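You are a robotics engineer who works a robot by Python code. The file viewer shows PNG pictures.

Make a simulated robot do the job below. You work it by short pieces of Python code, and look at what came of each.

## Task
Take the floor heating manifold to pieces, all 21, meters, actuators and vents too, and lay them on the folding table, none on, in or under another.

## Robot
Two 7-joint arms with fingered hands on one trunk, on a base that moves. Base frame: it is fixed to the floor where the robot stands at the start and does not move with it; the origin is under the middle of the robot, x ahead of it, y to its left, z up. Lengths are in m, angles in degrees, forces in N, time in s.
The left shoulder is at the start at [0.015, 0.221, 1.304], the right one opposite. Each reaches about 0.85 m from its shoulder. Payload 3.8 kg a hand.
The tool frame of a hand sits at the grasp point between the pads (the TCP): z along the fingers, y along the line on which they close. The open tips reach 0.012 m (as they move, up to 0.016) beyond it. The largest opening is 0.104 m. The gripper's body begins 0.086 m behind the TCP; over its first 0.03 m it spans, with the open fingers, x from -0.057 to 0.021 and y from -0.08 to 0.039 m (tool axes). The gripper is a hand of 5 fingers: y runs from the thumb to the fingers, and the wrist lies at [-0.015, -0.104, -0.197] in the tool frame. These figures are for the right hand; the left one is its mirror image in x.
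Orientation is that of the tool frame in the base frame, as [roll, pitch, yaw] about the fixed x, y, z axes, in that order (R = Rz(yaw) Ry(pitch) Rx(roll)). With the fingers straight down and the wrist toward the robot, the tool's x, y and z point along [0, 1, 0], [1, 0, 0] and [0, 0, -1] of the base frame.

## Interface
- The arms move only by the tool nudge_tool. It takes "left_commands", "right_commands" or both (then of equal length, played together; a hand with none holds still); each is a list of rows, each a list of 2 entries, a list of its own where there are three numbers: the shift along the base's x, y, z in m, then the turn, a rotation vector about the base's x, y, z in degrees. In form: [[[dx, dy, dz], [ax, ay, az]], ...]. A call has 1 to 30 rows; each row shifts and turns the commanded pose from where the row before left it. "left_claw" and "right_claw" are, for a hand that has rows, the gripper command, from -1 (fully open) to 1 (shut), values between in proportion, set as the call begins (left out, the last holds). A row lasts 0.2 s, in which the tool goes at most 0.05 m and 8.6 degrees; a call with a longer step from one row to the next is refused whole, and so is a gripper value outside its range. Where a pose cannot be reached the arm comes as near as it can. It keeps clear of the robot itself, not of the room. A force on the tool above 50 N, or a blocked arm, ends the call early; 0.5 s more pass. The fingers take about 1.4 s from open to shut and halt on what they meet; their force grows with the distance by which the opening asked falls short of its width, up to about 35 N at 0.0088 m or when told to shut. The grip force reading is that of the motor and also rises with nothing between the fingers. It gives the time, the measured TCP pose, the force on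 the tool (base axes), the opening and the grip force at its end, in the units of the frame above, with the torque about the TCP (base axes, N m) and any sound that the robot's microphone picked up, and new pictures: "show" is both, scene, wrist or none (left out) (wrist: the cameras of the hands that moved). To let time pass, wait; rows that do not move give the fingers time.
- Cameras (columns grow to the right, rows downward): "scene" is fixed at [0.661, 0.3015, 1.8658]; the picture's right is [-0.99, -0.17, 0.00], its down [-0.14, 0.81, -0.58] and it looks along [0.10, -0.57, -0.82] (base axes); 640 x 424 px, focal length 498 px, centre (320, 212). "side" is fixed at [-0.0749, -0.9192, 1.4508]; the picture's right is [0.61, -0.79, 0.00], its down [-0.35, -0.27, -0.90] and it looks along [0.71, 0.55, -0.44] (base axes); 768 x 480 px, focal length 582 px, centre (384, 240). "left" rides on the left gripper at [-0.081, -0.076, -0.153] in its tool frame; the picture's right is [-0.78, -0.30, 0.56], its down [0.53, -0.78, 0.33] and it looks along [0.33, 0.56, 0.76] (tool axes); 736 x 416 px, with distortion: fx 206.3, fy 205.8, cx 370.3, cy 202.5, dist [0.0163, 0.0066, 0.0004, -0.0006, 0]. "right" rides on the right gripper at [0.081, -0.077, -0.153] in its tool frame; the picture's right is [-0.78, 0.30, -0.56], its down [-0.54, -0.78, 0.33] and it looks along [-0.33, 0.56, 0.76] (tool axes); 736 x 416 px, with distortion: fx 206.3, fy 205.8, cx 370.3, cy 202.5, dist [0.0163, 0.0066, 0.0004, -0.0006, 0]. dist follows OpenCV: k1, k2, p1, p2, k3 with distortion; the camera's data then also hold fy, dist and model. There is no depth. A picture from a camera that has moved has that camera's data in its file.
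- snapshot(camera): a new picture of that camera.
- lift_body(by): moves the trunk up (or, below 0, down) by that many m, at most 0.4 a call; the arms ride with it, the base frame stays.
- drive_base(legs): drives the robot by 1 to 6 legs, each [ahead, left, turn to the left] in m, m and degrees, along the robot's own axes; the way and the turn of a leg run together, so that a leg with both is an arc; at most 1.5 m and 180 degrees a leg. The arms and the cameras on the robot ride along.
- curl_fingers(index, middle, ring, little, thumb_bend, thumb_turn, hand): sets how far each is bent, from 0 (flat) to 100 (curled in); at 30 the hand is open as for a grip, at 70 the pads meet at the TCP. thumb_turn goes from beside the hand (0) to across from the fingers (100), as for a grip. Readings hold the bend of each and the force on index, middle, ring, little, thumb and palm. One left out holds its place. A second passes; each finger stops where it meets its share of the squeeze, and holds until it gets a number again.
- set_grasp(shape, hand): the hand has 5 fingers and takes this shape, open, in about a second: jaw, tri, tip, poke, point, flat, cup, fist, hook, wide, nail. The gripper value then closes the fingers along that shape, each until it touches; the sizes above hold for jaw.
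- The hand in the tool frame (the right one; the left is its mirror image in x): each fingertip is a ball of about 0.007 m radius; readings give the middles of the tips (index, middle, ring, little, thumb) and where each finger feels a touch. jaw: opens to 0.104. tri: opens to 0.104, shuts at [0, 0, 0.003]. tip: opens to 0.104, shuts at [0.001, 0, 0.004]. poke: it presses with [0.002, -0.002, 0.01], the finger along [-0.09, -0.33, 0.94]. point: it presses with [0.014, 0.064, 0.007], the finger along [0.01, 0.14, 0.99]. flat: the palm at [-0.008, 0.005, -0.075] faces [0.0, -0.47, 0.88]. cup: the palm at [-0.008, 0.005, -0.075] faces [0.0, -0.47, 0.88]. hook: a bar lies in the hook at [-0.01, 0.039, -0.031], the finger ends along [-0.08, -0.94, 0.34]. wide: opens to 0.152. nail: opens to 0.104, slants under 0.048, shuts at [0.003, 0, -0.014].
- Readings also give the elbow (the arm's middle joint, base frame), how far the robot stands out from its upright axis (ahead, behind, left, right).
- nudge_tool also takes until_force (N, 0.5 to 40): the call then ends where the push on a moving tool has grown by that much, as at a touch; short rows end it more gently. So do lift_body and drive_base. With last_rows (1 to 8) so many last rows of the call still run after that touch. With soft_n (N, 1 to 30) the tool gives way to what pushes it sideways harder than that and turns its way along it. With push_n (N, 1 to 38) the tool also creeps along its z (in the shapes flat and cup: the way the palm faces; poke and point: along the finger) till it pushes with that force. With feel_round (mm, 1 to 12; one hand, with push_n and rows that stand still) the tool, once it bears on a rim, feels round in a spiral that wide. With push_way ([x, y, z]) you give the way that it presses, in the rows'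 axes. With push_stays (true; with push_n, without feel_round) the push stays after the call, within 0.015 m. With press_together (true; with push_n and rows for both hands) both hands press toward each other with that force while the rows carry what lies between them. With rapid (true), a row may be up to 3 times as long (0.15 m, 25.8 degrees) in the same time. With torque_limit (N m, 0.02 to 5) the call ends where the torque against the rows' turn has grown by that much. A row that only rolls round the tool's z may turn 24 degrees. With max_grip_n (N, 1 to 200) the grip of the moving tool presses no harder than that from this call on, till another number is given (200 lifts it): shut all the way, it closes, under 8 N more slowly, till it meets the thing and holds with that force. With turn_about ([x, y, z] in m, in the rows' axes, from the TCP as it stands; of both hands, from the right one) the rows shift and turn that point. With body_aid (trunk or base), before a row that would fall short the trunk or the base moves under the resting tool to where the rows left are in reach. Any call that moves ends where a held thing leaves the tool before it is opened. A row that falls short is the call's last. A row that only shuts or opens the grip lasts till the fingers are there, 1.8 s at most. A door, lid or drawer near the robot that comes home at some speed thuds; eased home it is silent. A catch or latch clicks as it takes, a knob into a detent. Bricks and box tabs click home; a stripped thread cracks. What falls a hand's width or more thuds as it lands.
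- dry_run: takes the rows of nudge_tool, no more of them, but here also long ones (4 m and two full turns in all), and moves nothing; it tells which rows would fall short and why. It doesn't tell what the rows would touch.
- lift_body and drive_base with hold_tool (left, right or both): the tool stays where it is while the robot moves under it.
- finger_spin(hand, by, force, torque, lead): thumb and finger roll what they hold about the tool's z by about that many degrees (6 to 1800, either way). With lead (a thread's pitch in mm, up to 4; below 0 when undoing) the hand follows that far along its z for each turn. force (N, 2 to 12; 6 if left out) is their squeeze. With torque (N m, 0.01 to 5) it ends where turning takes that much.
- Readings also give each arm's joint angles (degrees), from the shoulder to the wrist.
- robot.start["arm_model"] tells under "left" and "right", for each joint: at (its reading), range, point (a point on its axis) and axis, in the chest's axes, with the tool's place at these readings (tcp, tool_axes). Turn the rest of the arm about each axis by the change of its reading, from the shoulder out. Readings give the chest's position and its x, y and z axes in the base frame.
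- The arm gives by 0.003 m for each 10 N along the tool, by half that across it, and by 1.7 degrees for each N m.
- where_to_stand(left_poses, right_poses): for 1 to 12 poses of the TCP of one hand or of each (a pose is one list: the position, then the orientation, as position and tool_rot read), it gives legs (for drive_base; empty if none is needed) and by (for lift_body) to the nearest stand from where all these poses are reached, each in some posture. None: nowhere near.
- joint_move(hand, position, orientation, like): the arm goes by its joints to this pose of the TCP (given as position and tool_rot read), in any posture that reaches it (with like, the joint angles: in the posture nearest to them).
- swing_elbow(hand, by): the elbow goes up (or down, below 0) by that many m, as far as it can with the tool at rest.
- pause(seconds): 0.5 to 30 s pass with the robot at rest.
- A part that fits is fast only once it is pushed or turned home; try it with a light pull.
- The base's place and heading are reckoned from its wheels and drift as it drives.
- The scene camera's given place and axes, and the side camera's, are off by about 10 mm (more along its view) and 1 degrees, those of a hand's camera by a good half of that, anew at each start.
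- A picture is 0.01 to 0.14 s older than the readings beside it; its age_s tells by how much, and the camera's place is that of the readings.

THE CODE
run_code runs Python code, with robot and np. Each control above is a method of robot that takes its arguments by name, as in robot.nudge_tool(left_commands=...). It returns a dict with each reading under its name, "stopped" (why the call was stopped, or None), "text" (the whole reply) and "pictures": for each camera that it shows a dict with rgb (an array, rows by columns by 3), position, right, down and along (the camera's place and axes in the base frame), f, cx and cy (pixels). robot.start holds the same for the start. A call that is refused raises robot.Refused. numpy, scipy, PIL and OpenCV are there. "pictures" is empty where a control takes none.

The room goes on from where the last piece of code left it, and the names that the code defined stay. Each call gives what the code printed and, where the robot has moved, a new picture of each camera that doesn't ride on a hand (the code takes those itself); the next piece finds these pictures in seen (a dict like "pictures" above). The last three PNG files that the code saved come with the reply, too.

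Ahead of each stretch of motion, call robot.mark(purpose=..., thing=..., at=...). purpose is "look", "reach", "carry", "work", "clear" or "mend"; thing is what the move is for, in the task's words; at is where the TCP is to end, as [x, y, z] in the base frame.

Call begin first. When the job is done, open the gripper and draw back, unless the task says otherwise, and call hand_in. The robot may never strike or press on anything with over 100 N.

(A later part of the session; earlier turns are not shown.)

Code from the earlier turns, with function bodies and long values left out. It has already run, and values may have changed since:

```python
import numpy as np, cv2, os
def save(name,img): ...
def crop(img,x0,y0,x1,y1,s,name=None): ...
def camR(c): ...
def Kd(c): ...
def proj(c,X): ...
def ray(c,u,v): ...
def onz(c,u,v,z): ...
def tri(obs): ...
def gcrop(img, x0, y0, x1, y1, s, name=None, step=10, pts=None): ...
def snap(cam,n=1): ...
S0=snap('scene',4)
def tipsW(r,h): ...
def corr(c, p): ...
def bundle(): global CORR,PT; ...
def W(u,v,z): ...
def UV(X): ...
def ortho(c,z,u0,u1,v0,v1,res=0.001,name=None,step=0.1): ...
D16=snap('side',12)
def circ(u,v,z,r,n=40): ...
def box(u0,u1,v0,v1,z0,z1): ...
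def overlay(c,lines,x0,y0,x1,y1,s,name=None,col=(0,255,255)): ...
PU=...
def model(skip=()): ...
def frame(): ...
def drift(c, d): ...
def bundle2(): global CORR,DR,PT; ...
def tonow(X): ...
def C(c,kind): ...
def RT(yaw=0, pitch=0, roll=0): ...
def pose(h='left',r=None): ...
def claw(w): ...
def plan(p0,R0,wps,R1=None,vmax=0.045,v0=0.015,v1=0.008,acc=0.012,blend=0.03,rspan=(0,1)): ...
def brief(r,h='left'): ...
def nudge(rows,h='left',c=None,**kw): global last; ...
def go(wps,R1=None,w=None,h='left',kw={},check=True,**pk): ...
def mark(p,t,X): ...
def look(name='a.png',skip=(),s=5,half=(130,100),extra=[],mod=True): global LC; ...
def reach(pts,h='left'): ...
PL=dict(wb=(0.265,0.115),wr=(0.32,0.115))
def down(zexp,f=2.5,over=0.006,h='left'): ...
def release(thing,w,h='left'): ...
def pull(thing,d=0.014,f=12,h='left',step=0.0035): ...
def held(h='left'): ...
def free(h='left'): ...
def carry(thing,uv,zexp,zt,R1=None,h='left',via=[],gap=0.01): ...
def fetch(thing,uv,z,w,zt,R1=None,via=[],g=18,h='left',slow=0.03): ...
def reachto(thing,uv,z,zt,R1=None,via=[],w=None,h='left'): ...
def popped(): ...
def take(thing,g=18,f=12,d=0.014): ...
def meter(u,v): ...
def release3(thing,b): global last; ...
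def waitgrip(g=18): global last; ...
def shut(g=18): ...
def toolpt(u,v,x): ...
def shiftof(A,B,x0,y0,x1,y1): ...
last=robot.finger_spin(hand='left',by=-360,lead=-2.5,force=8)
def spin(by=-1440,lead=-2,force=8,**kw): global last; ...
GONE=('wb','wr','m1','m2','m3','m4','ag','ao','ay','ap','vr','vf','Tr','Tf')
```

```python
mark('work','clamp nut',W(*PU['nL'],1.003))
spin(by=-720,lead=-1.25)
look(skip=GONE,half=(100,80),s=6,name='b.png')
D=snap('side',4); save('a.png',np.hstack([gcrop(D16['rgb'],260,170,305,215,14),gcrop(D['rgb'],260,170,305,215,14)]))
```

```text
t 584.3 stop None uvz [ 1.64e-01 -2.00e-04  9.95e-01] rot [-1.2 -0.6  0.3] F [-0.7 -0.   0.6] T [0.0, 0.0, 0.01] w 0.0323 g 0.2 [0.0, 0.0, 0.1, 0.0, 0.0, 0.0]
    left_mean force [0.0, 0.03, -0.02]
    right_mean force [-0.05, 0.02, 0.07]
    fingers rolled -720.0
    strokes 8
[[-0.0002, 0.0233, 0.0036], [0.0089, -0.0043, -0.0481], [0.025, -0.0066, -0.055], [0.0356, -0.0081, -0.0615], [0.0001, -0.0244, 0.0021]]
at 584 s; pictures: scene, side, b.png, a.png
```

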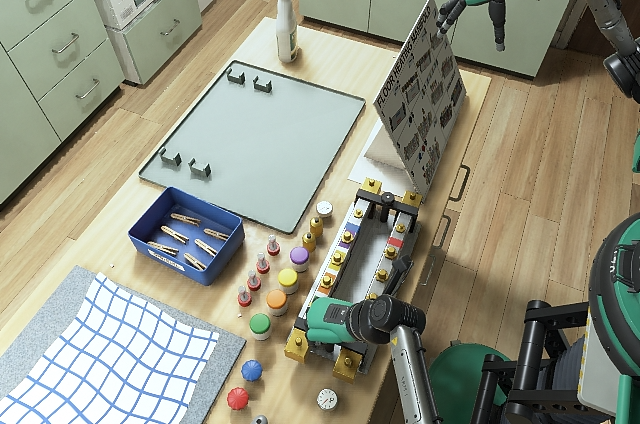

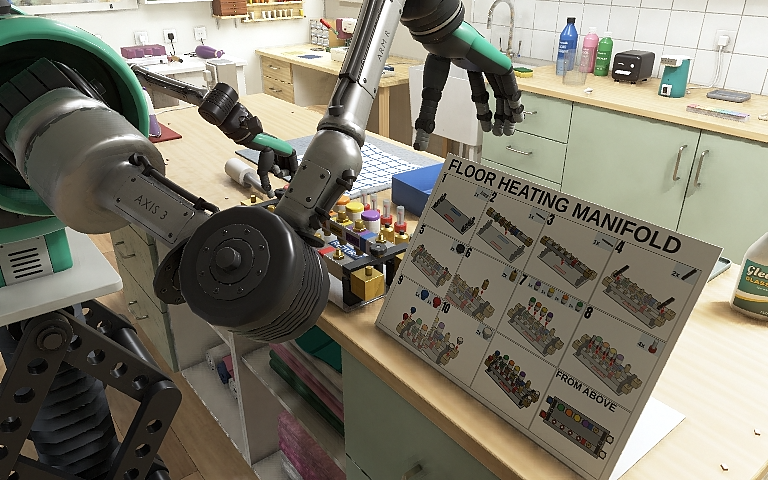

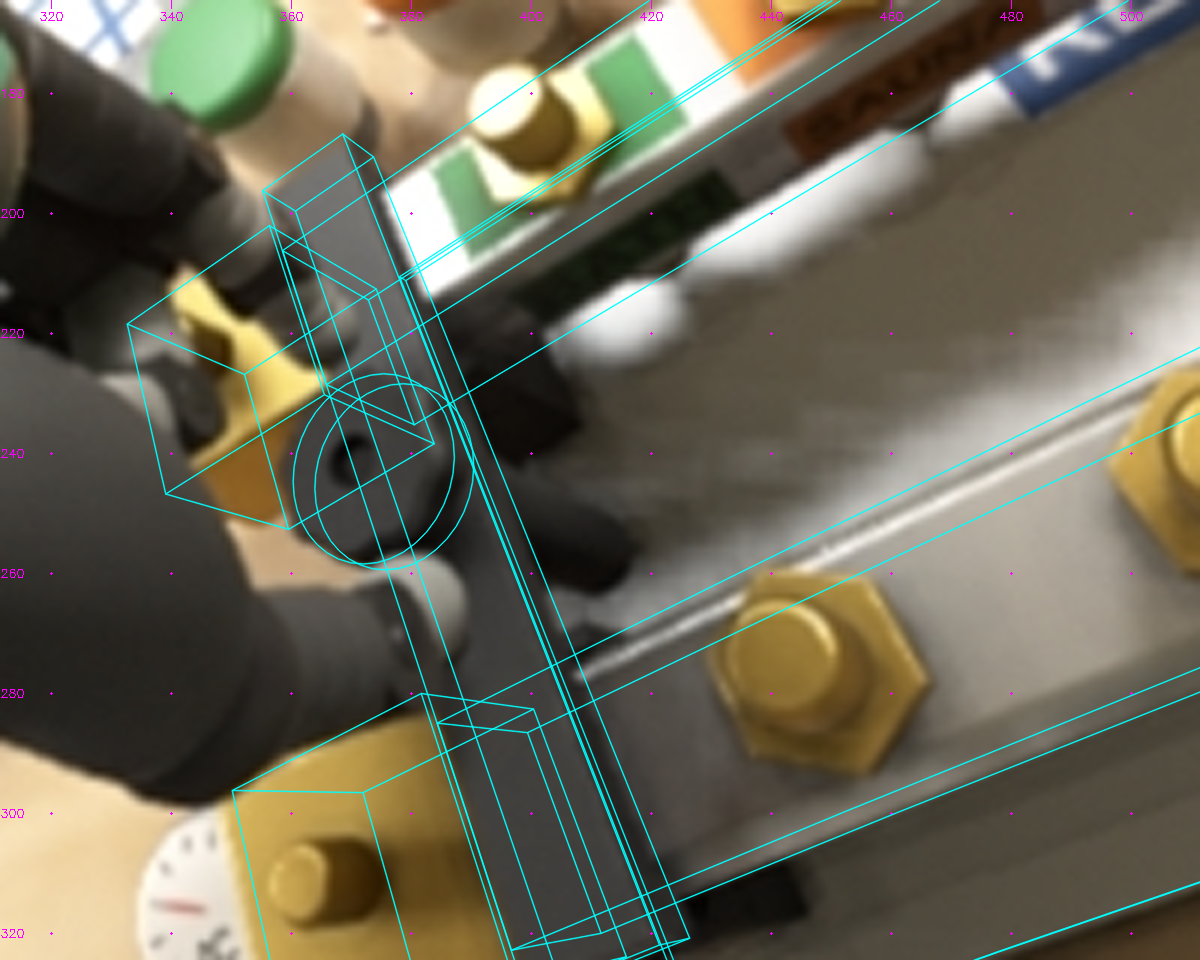

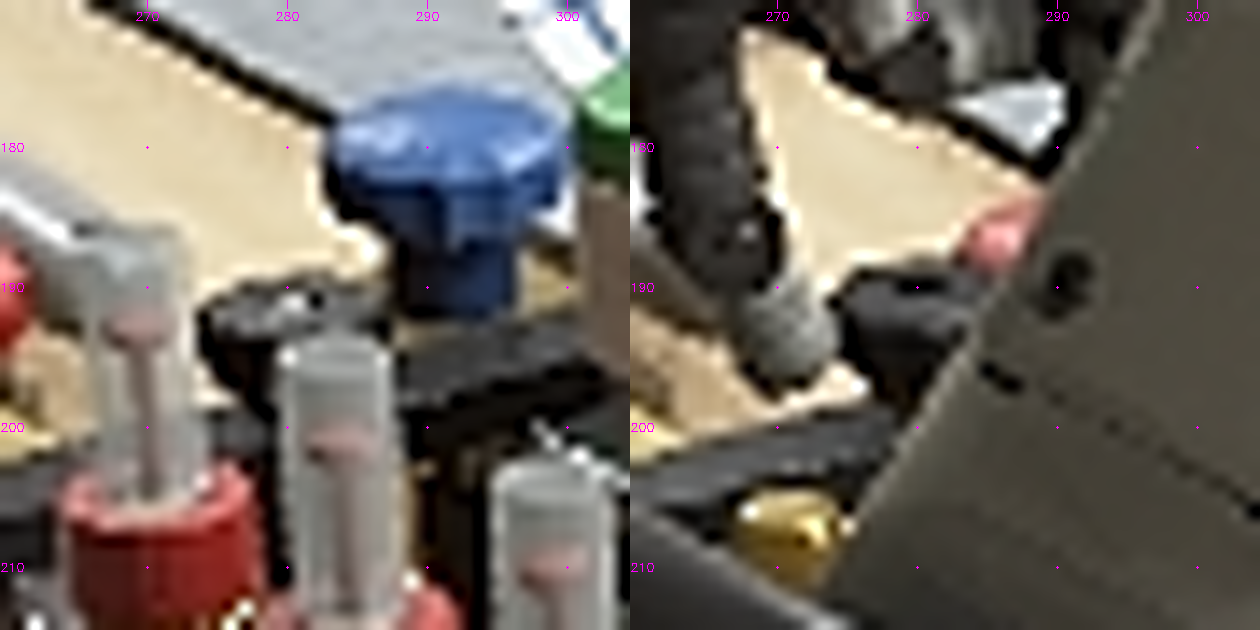

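```python
import time; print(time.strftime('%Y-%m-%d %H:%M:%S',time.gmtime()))
spin(by=-1800,lead=-1.2)
look(skip=GONE,half=(100,80),s=6,name='b.png')
D=snap('side',4); save('a.png',np.hstack([gcrop(D16['rgb'],260,170,305,215,14),gcrop(D['rgb'],260,170,305,215,14)]))
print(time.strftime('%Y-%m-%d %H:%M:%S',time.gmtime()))
```

```text
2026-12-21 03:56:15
t 647.2 stop it has come off its thread and is still held uvz [ 0.1658 -0.0012  1.004 ] rot [-1.1 -0.1 90.9] F [ 0.1 -0.   0.2] T [0.01, -0.03, 0.02] w 0.0225 g 7.6 [8.0, 0.0, 0.1, 0.0, 8.0, 0.0]
    left_touch [[-0.0003, 0.0133, 0.004], None, None, None, [-0.0011, -0.0142, 0.0028]]
    fingers rolled -810.0
    strokes 6
[[-0.0006, 0.018, 0.0036], [0.0081, -0.0023, -0.0589], [0.0263, -0.0047, -0.0657], [0.0367, -0.0055, -0.0706], [-0.0001, -0.0199, 0.0021]]
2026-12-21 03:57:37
at 647 s; pictures: scene, side, b.png, a.png
```

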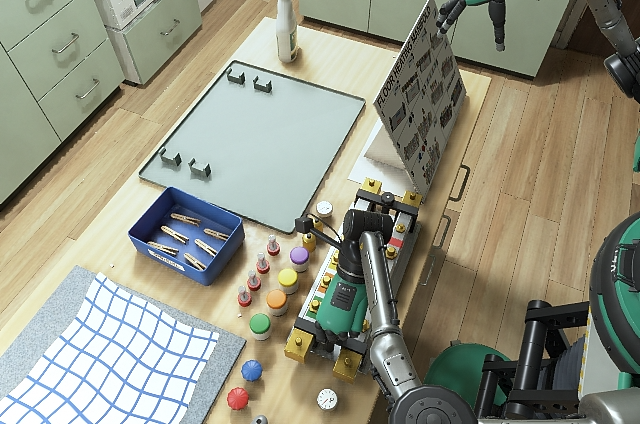

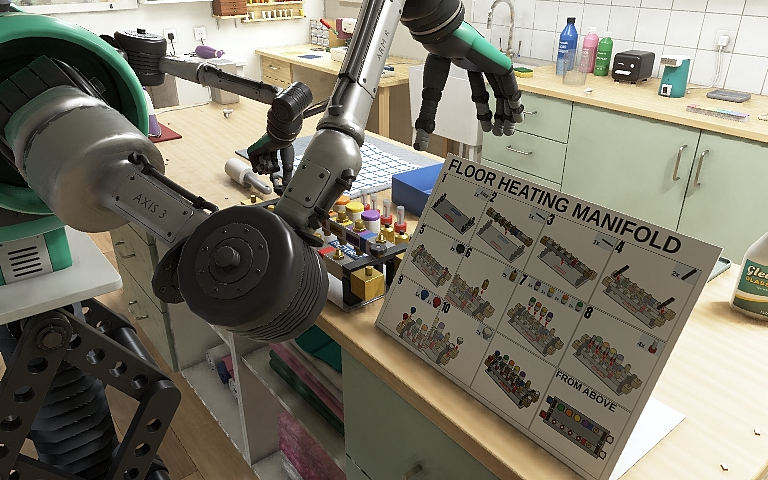

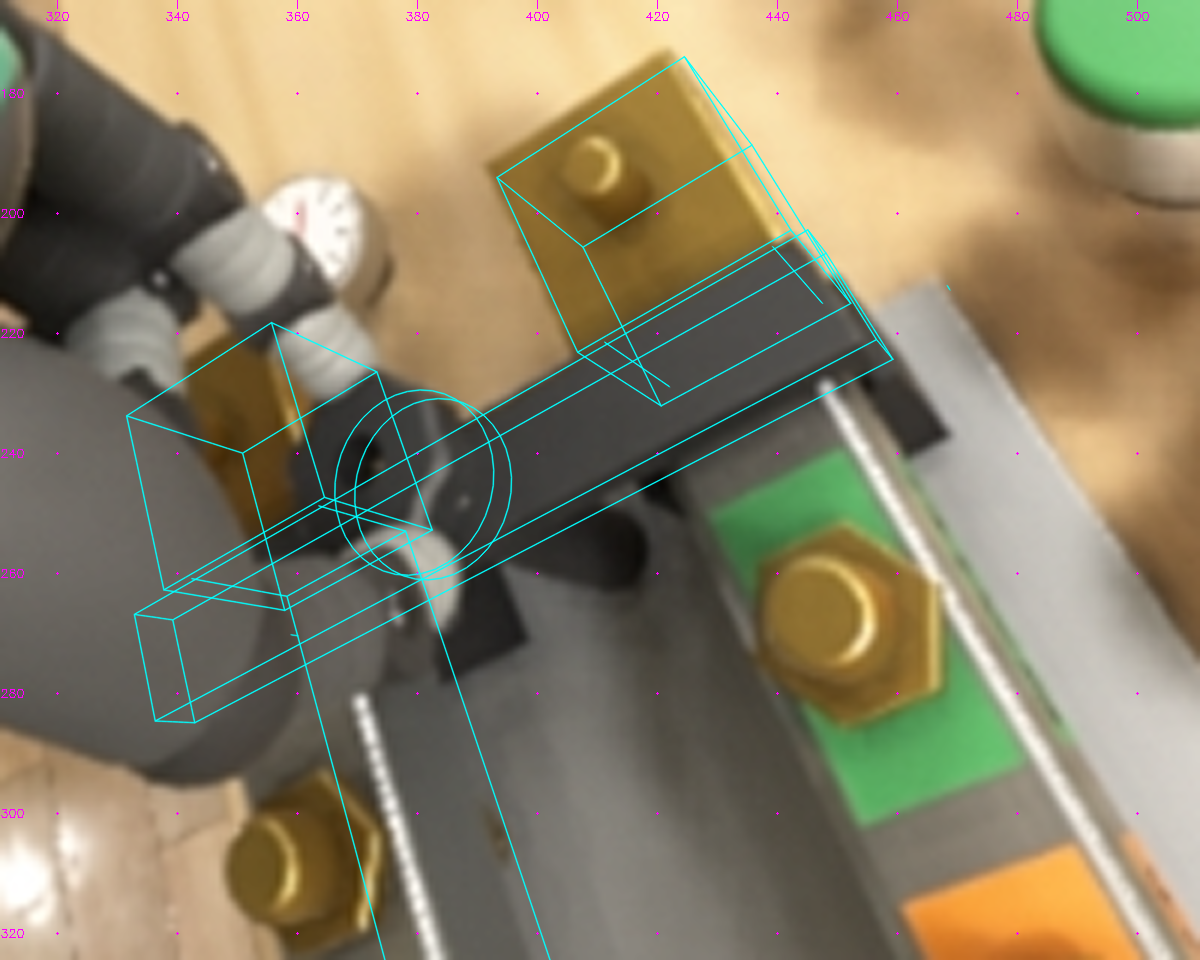

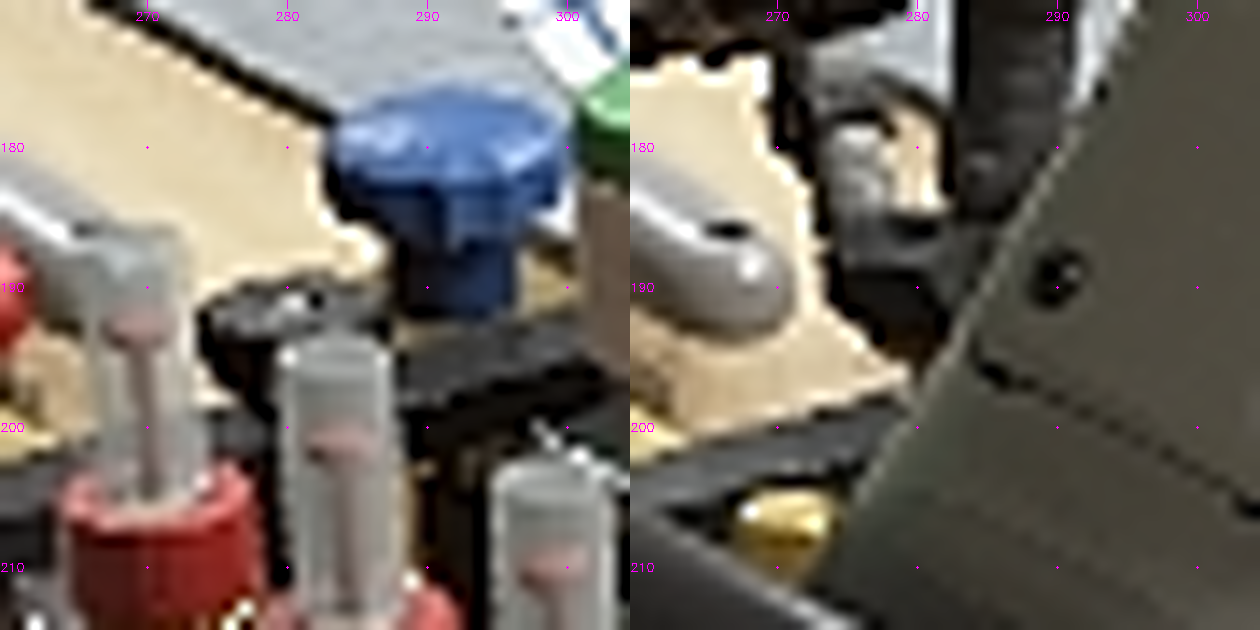

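```python
PL.update(nL=(0.258,0.037),nR=(0.302,0.037))
p,_=pose(); mark('carry','clamp nut',W(*PL['nL'],0.9175))
go([np.r_[p[:2],1.045],W(*PL['nL'],1.04),W(*PL['nL'],0.93)],RT(),blend=0.02,rspan=(0.1,0.7),v0=0.006)
assert held()
down(0.9165)
look(mod=False,half=(150,130),s=4)
```

```text
t 650.9 stop None uvz [0.2588 0.0378 0.9316] rot [-0.3 -0.  -0.1] F [ 0.1 -0.5  0.5] T [0.03, 0.04, -0.01] w 0.0203 g 16.7 [15.8, 0.0, 0.1, 0.0, 15.7, 0.0]
    left_touch [[0.0, 0.0133, 0.004], None, None, None, [0.0002, -0.0141, 0.0027]]
    left joints allow a turn about the tool's z of [20.0, -150.0]
t 652.5 stop stopped in row 6 (left hand): the force on the tool changed by as much as was asked; the commanded pose now lies on the row's line, as far along as the tool got uvz [0.2573 0.0372 0.9201] rot [-0.3 -0.  -0. ] F [-0.5 -0.2  1.8] T [-0.01, 0.03, -0.01] w 0.0204 g 16.1 [15.7, 0.1, 0.0, 0.0, 15.7, 0.0]
    left_touch [[0.0004, 0.0143, 0.0038], None, None, None, [0.0003, -0.014, 0.0032]]
    left joints allow a turn about the tool's z of [20.0, -150.0]
    stopped in row 6 (left hand) the force on the tool changed by as much as was asked; the commanded pose now lies on the row's line, as far along as the tool got
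at 653 s; pictures: scene, side, a.png
```

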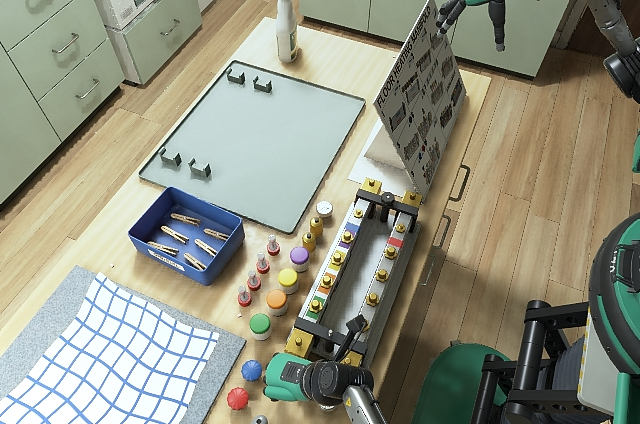

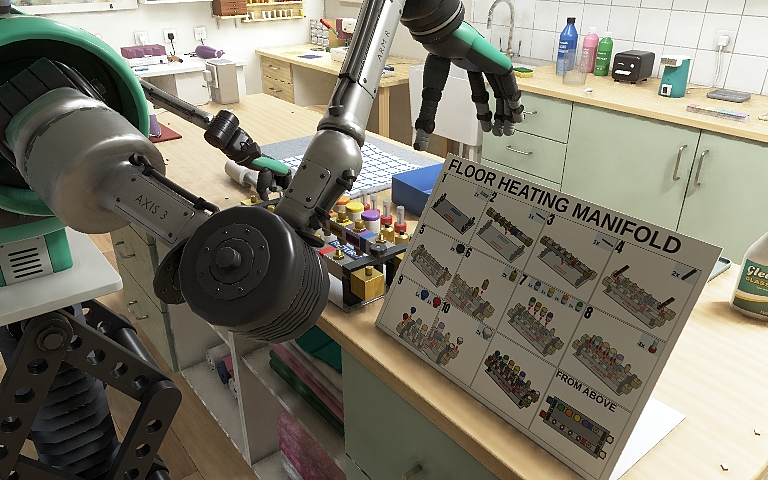

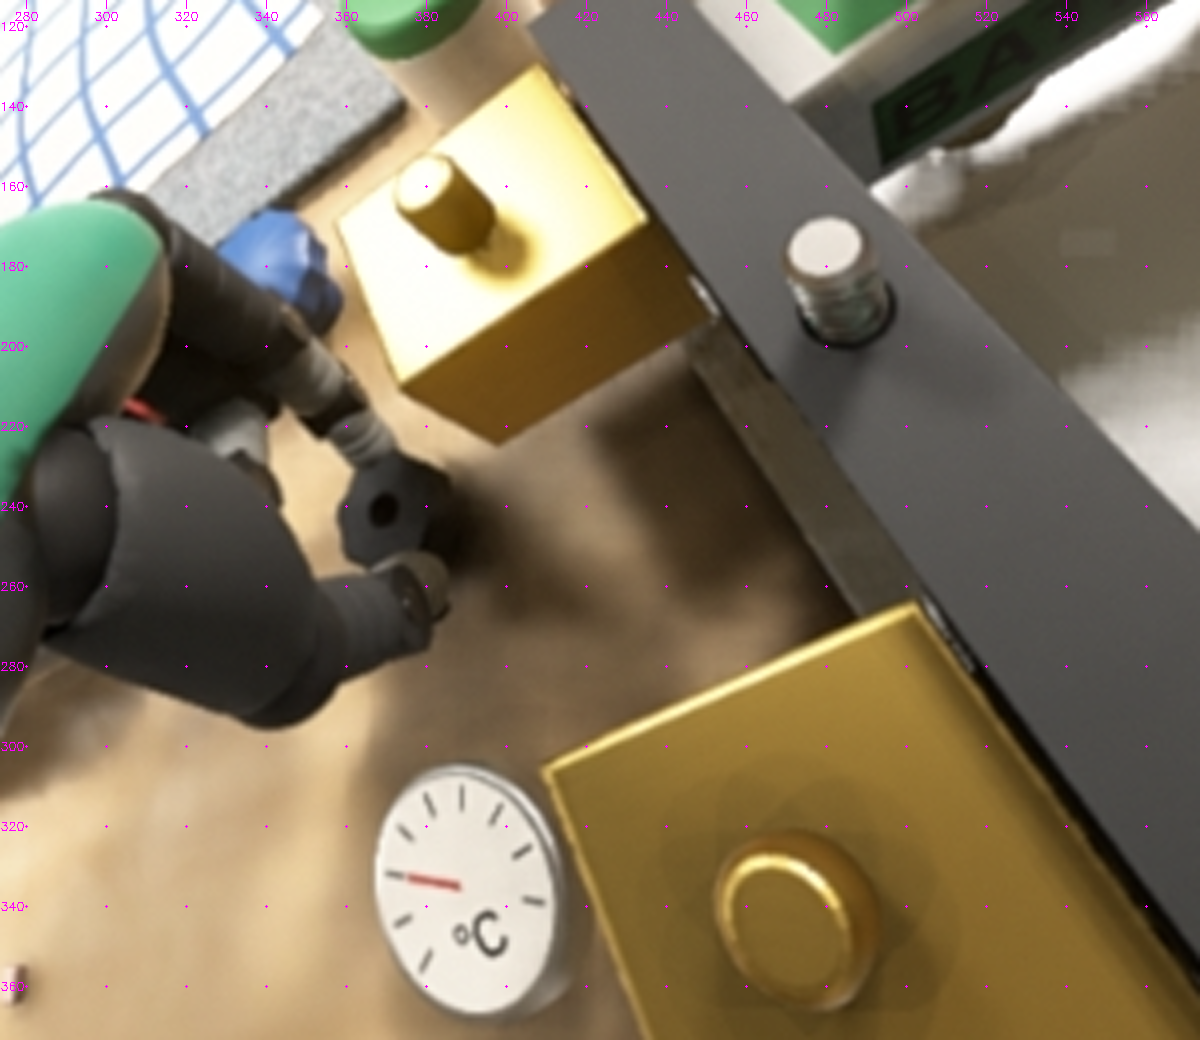

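```python
release('clamp nut',0.042)
assert max(last['left_finger forces'])<0.6
PU['nR']=(-0.1655,-0.0005)
reachto('clamp nut',PU['nR'],0.9925,1.03,RT(-10))
print(UV(last['left_elbow']),last['left_joint angles'])
GONE=GONE+('nL',)
look(skip=GONE,half=(100,80),s=6,name='b.png')
for y in(40,50,60,70): print(y,reach([(W(*PU['nR'],0.9925),RT(y))])[:110])
```

```text
t 654.2 stop None uvz [0.2576 0.0371 0.92  ] rot [-0.3 -0.  -0. ] F [ 0.4 -0.2  0. ] T [0.01, -0.03, 0.01] w 0.0407 g 0.0 [0.1, 0.1, 0.0, 0.0, 0.0, 0.0]
    left_mean force [-0.03, -0.29, 0.33]
    right_mean force [0.18, 0.21, 0.0]
    left joints allow a turn about the tool's z of [20.0, -150.0]
t 657.9 stop None uvz [-0.1645 -0.      0.9902] rot [  0.3  -0.1 -10. ] F [-0.3  1.1  0.9] T [-0.02, 0.0, 0.01] w 0.0407 g 0.1 [0.1, 0.0, 0.0, 0.0, 0.0, 0.1]
    left joints allow a turn about the tool's z of [110.0, -50.0]
[ 0.18135174 -0.16801025  1.2535    ] [84.3, -1.7, -100.5, 80.3, 47.1, -71.4, 83.6]
40 every row is in reach
50 left hand would fall short: row 1 (row 1: joint 2 at its end (1 is at the shoulder); short by 0.001 m and 6.0 
60 left hand would fall short: row 1 (row 1: joint 2 at its end (1 is at the shoulder); short by 0.001 m and 16.0
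70 left hand would fall short: row 1 (row 1: joint 2 at its end (1 is at the shoulder); short by 0.001 m and 26.0
at 658 s; pictures: scene, side, b.png
```

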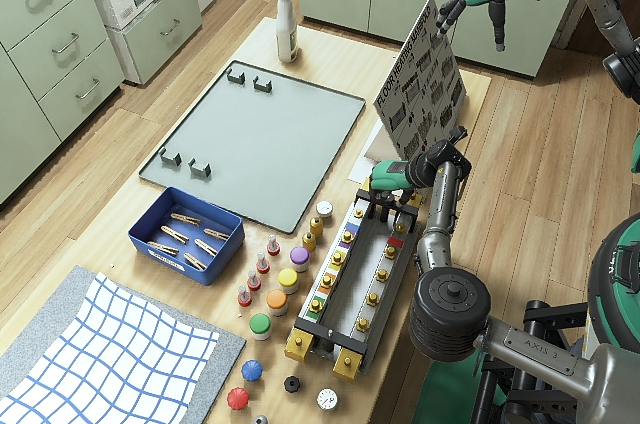

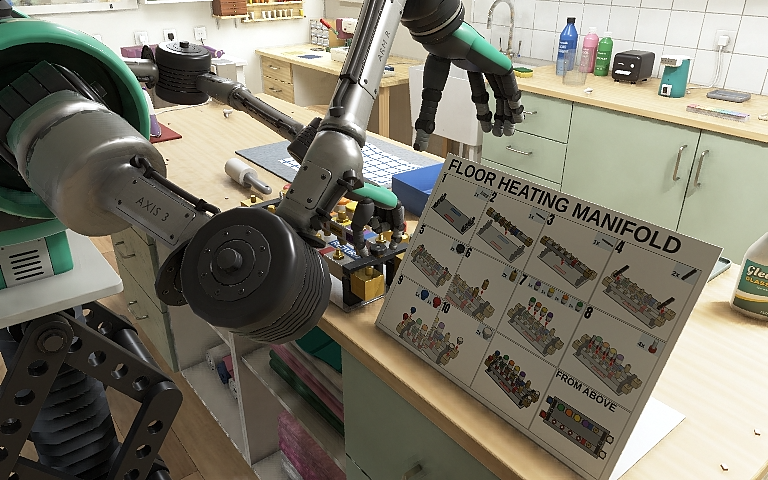

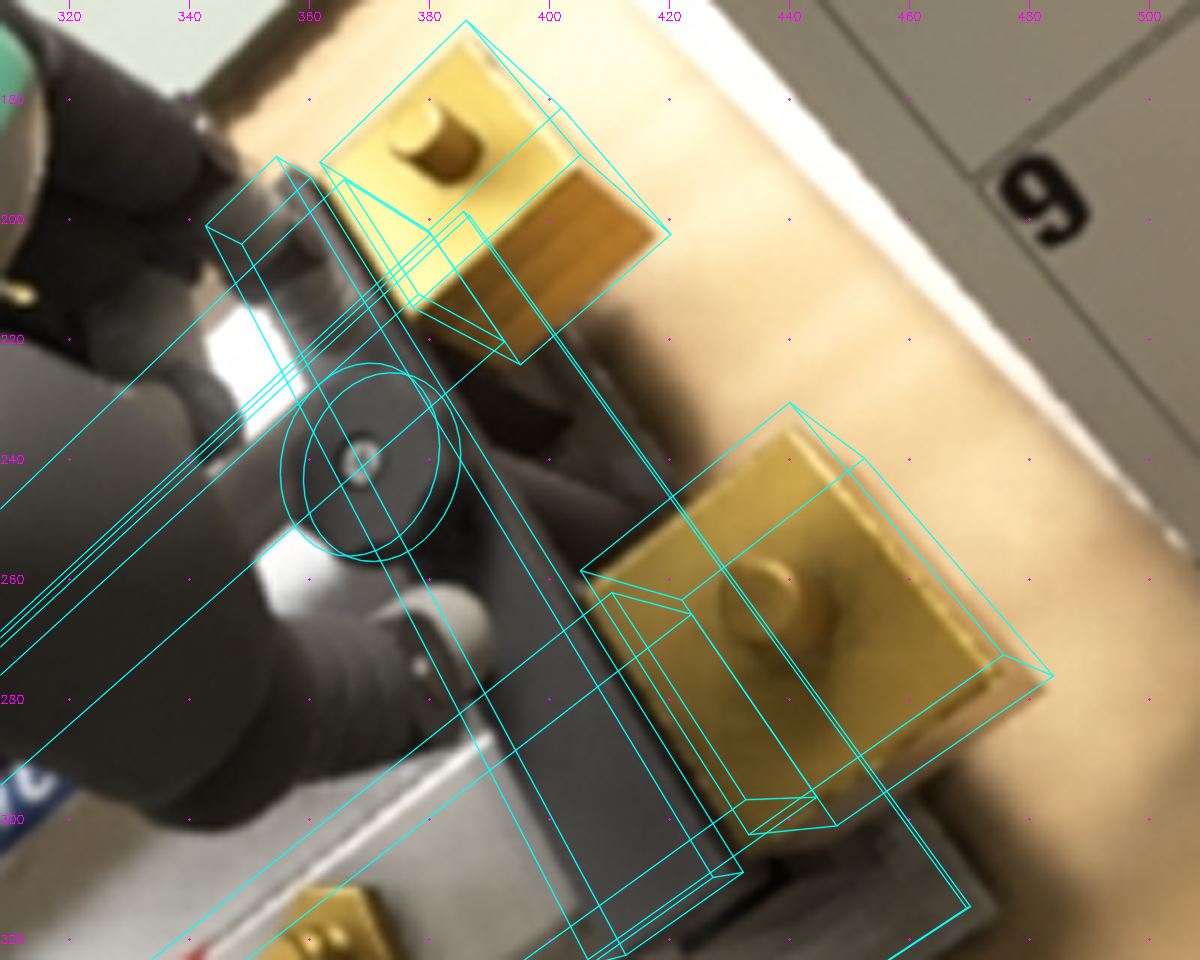

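```python
mark('work','clamp nut',W(*PU['nR'],1.003))
spin(by=-1800,lead=-1.25)
look(skip=GONE,half=(100,80),s=6,name='b.png')
S=snap('scene',3); print('sign',shiftof(S0['rgb'],S['rgb'],405,20,440,60),'plate',shiftof(S0['rgb'],S['rgb'],340,365,370,385))
D=snap('side',4); save('a.png',np.hstack([gcrop(D16['rgb'],355,220,400,270,14),gcrop(D['rgb'],355,220,400,270,14)]))
```

```text
t 720.8 stop None uvz [-0.1642  0.001   0.9938] rot [-0.4  0.  20.2] F [-0.7 -0.4  0.3] T [-0.01, -0.01, -0.01] w 0.0356 g 0.2 [0.0, 0.1, 0.1, 0.0, 0.1, 0.0]
    left_mean force [-0.05, 0.07, 0.08]
    right_mean force [0.08, 0.04, -0.07]
    fingers rolled -510.0
    strokes 6
[[-0.0009, 0.0262, 0.0042], [0.008, -0.0035, -0.0471], [0.0255, -0.0073, -0.0555], [0.0371, -0.0076, -0.0628], [-0.0003, -0.0272, 0.0033]]
sign (-0.0, -0.01, 0.94) plate (2.0, -5.02, 0.47)
at 721 s; pictures: scene, side, b.png, a.png
```

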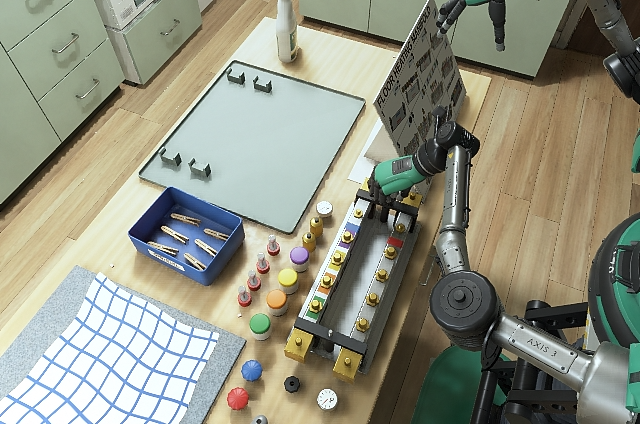

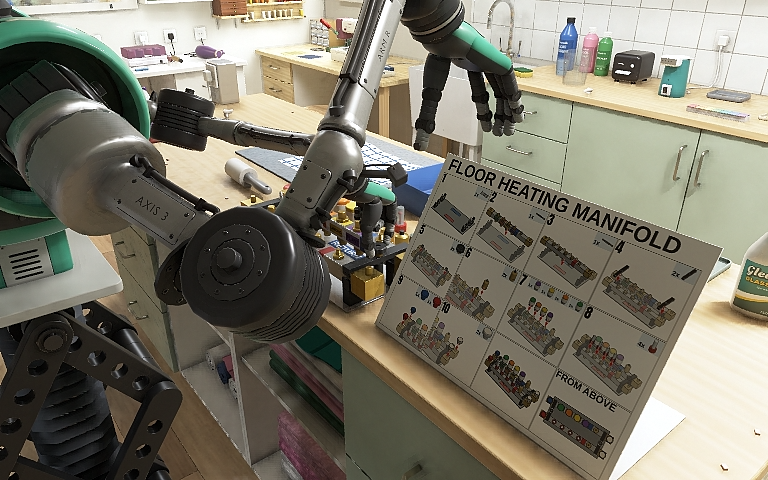

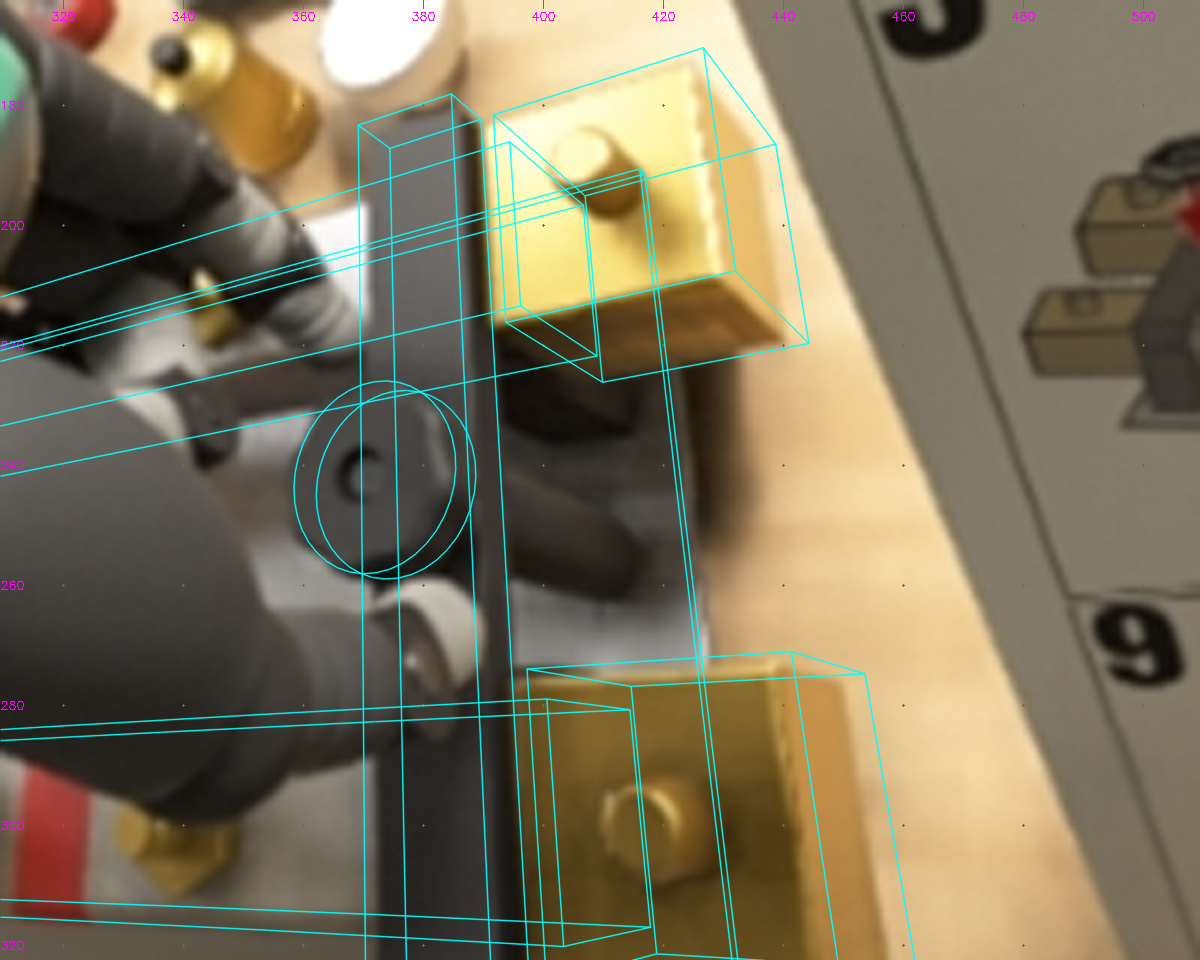

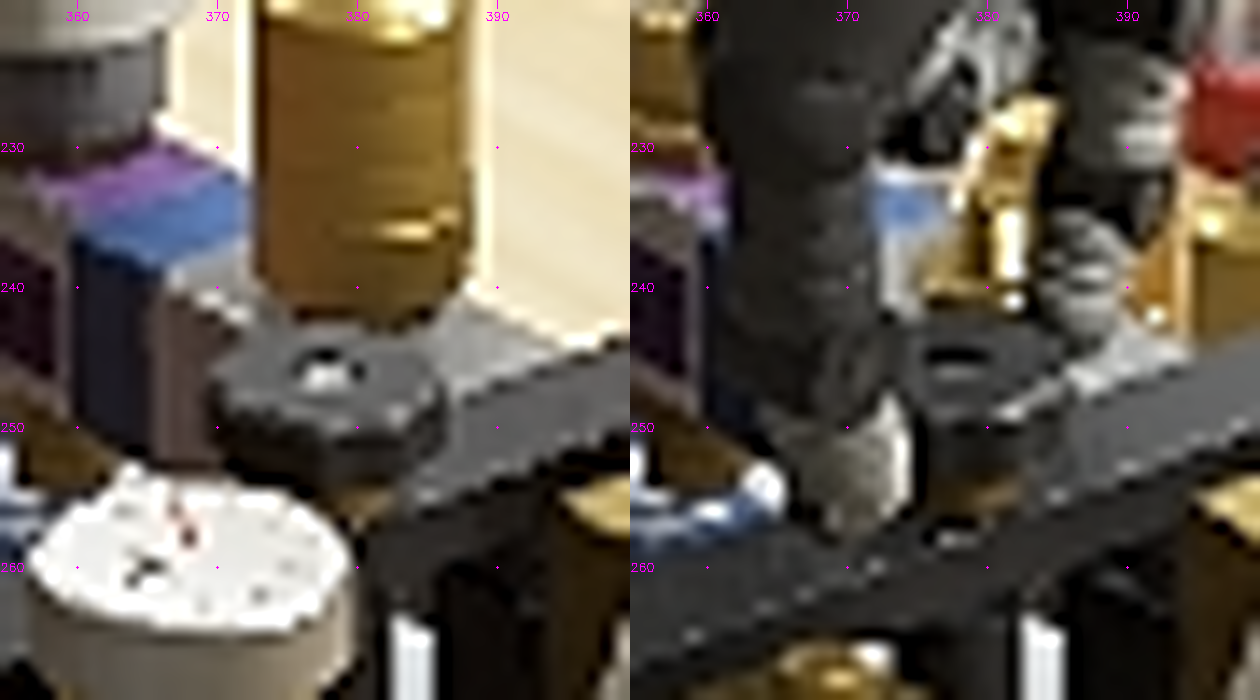

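```python
spin(by=-1800,lead=-1.25)
if last['stopped'] is None: spin(by=-1800,lead=-1.25)
look(skip=GONE,half=(100,80),s=6,name='b.png')
S=snap('scene',3); print('sign',shiftof(S0['rgb'],S['rgb'],405,20,440,60),'plate',shiftof(S0['rgb'],S['rgb'],283,348,308,366))
D=snap('side',4); save('a.png',np.hstack([gcrop(D16['rgb'],355,220,400,270,14),gcrop(D['rgb'],355,220,400,270,14)]))
```

```text
t 799.2 stop None uvz [-1.647e-01 -6.000e-04  9.949e-01] rot [ -0.8   0.4 -33.6] F [-0.3  0.8  0.8] T [0.0, -0.01, 0.01] w 0.0325 g 0.1 [0.0, 0.0, 0.0, 0.0, 0.0, 0.1]
    left_mean force [-0.07, 0.39, 0.07]
    right_mean force [0.0, -0.13, 0.09]
    fingers rolled -426.0
    strokes 8
[[-0.0004, 0.024, 0.0037], [0.008, -0.0049, -0.0464], [0.0255, -0.0073, -0.0555], [0.0354, -0.0094, -0.0623], [-0.0001, -0.0238, 0.0021]]
t 864.5 stop None uvz [-1.648e-01 -6.000e-04  9.968e-01] rot [-1.2  0.9  6.6] F [ 0.  -0.4 -0.4] T [-0.03, 0.02, 0.02] w 0.0356 g 0.0 [0.1, 0.0, 0.0, 0.0, 0.0, 0.0]
    left_mean force [0.16, 0.0, -0.15]
    right_mean force [-0.16, 0.15, 0.27]
    fingers rolled -400.0
    strokes 7
[[-0.0008, 0.0252, 0.0044], [0.009, -0.0032, -0.0464], [0.0259, -0.0069, -0.0546], [0.0369, -0.0079, -0.0621], [0.0004, -0.0251, 0.0031]]
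sign (-0.0, -0.01, 0.95) plate (np.int64(-6), np.int64(4), np.float32(0.76003516))
at 864 s; pictures: scene, side, b.png, a.png
```

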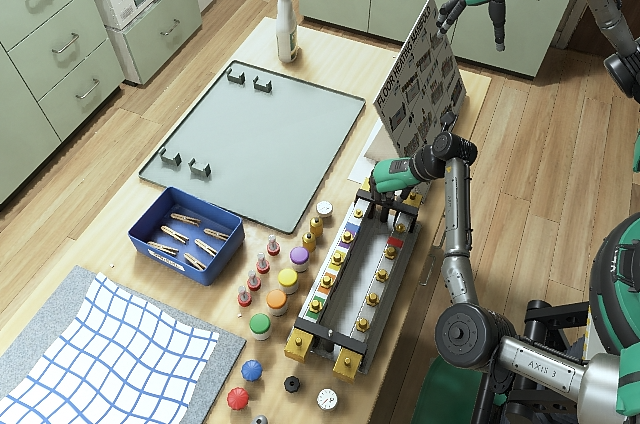

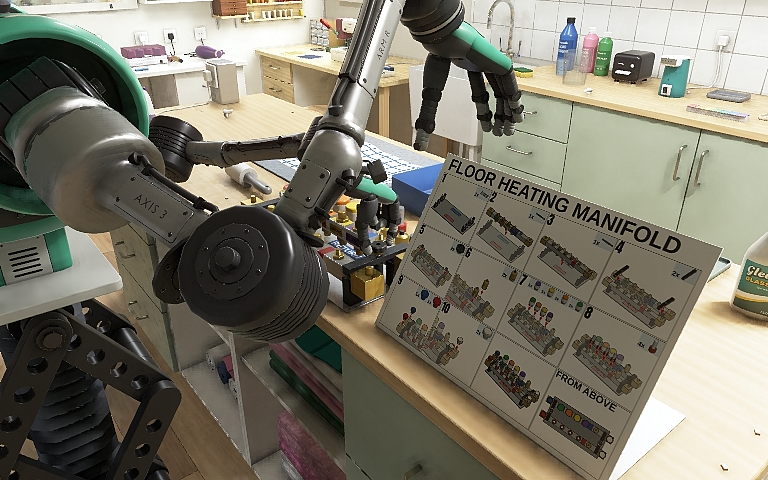

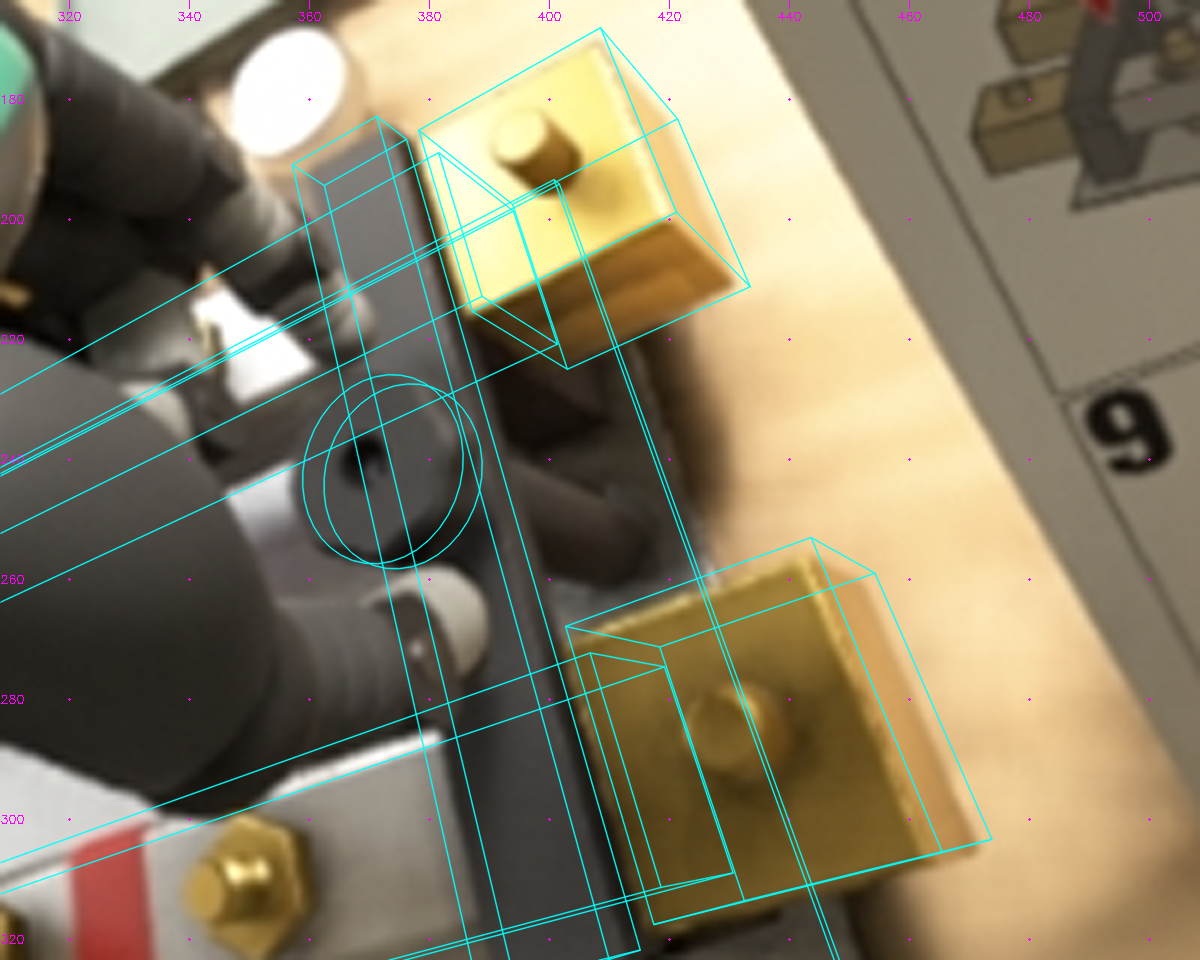

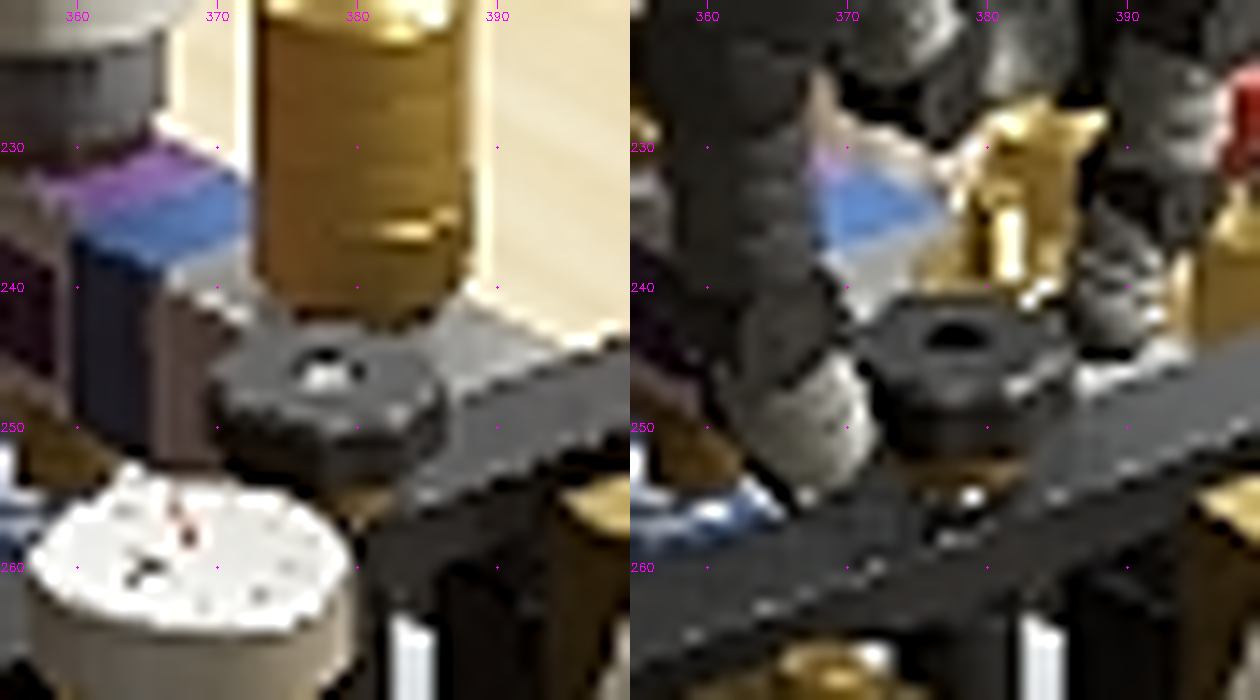

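```python
spin(by=-900,lead=-1.25)
look(skip=GONE,half=(100,80),s=6,name='b.png')
D=snap('side',4); save('a.png',np.hstack([gcrop(D16['rgb'],355,220,400,270,14),gcrop(D['rgb'],355,220,400,270,14)]))
S=C(snap('scene',3),'scene'); overlay(S,frame(),275,160,440,390,5,'c.png')
```

```text
t 885.4 stop it has come off its thread and is still held uvz [-1.6440e-01 -1.0000e-04  1.0013e+00] rot [-1.4  0.9  6.6] F [0.  0.5 0.6] T [0.02, -0.01, -0.02] w 0.0225 g 8.0 [7.9, 0.0, 0.0, 0.0, 7.8, 0.0]
    left_touch [[0.0007, 0.0132, 0.0042], None, None, None, [0.0002, -0.0135, 0.0033]]
    fingers rolled -120.0
    strokes 2
[[0.0004, 0.0182, 0.0048], [0.0088, -0.0023, -0.0591], [0.0244, -0.0049, -0.0649], [0.0369, -0.0065, -0.071], [0.0003, -0.0196, 0.0032]]
at 885 s; pictures: scene, side, b.png, a.png, c.png
```

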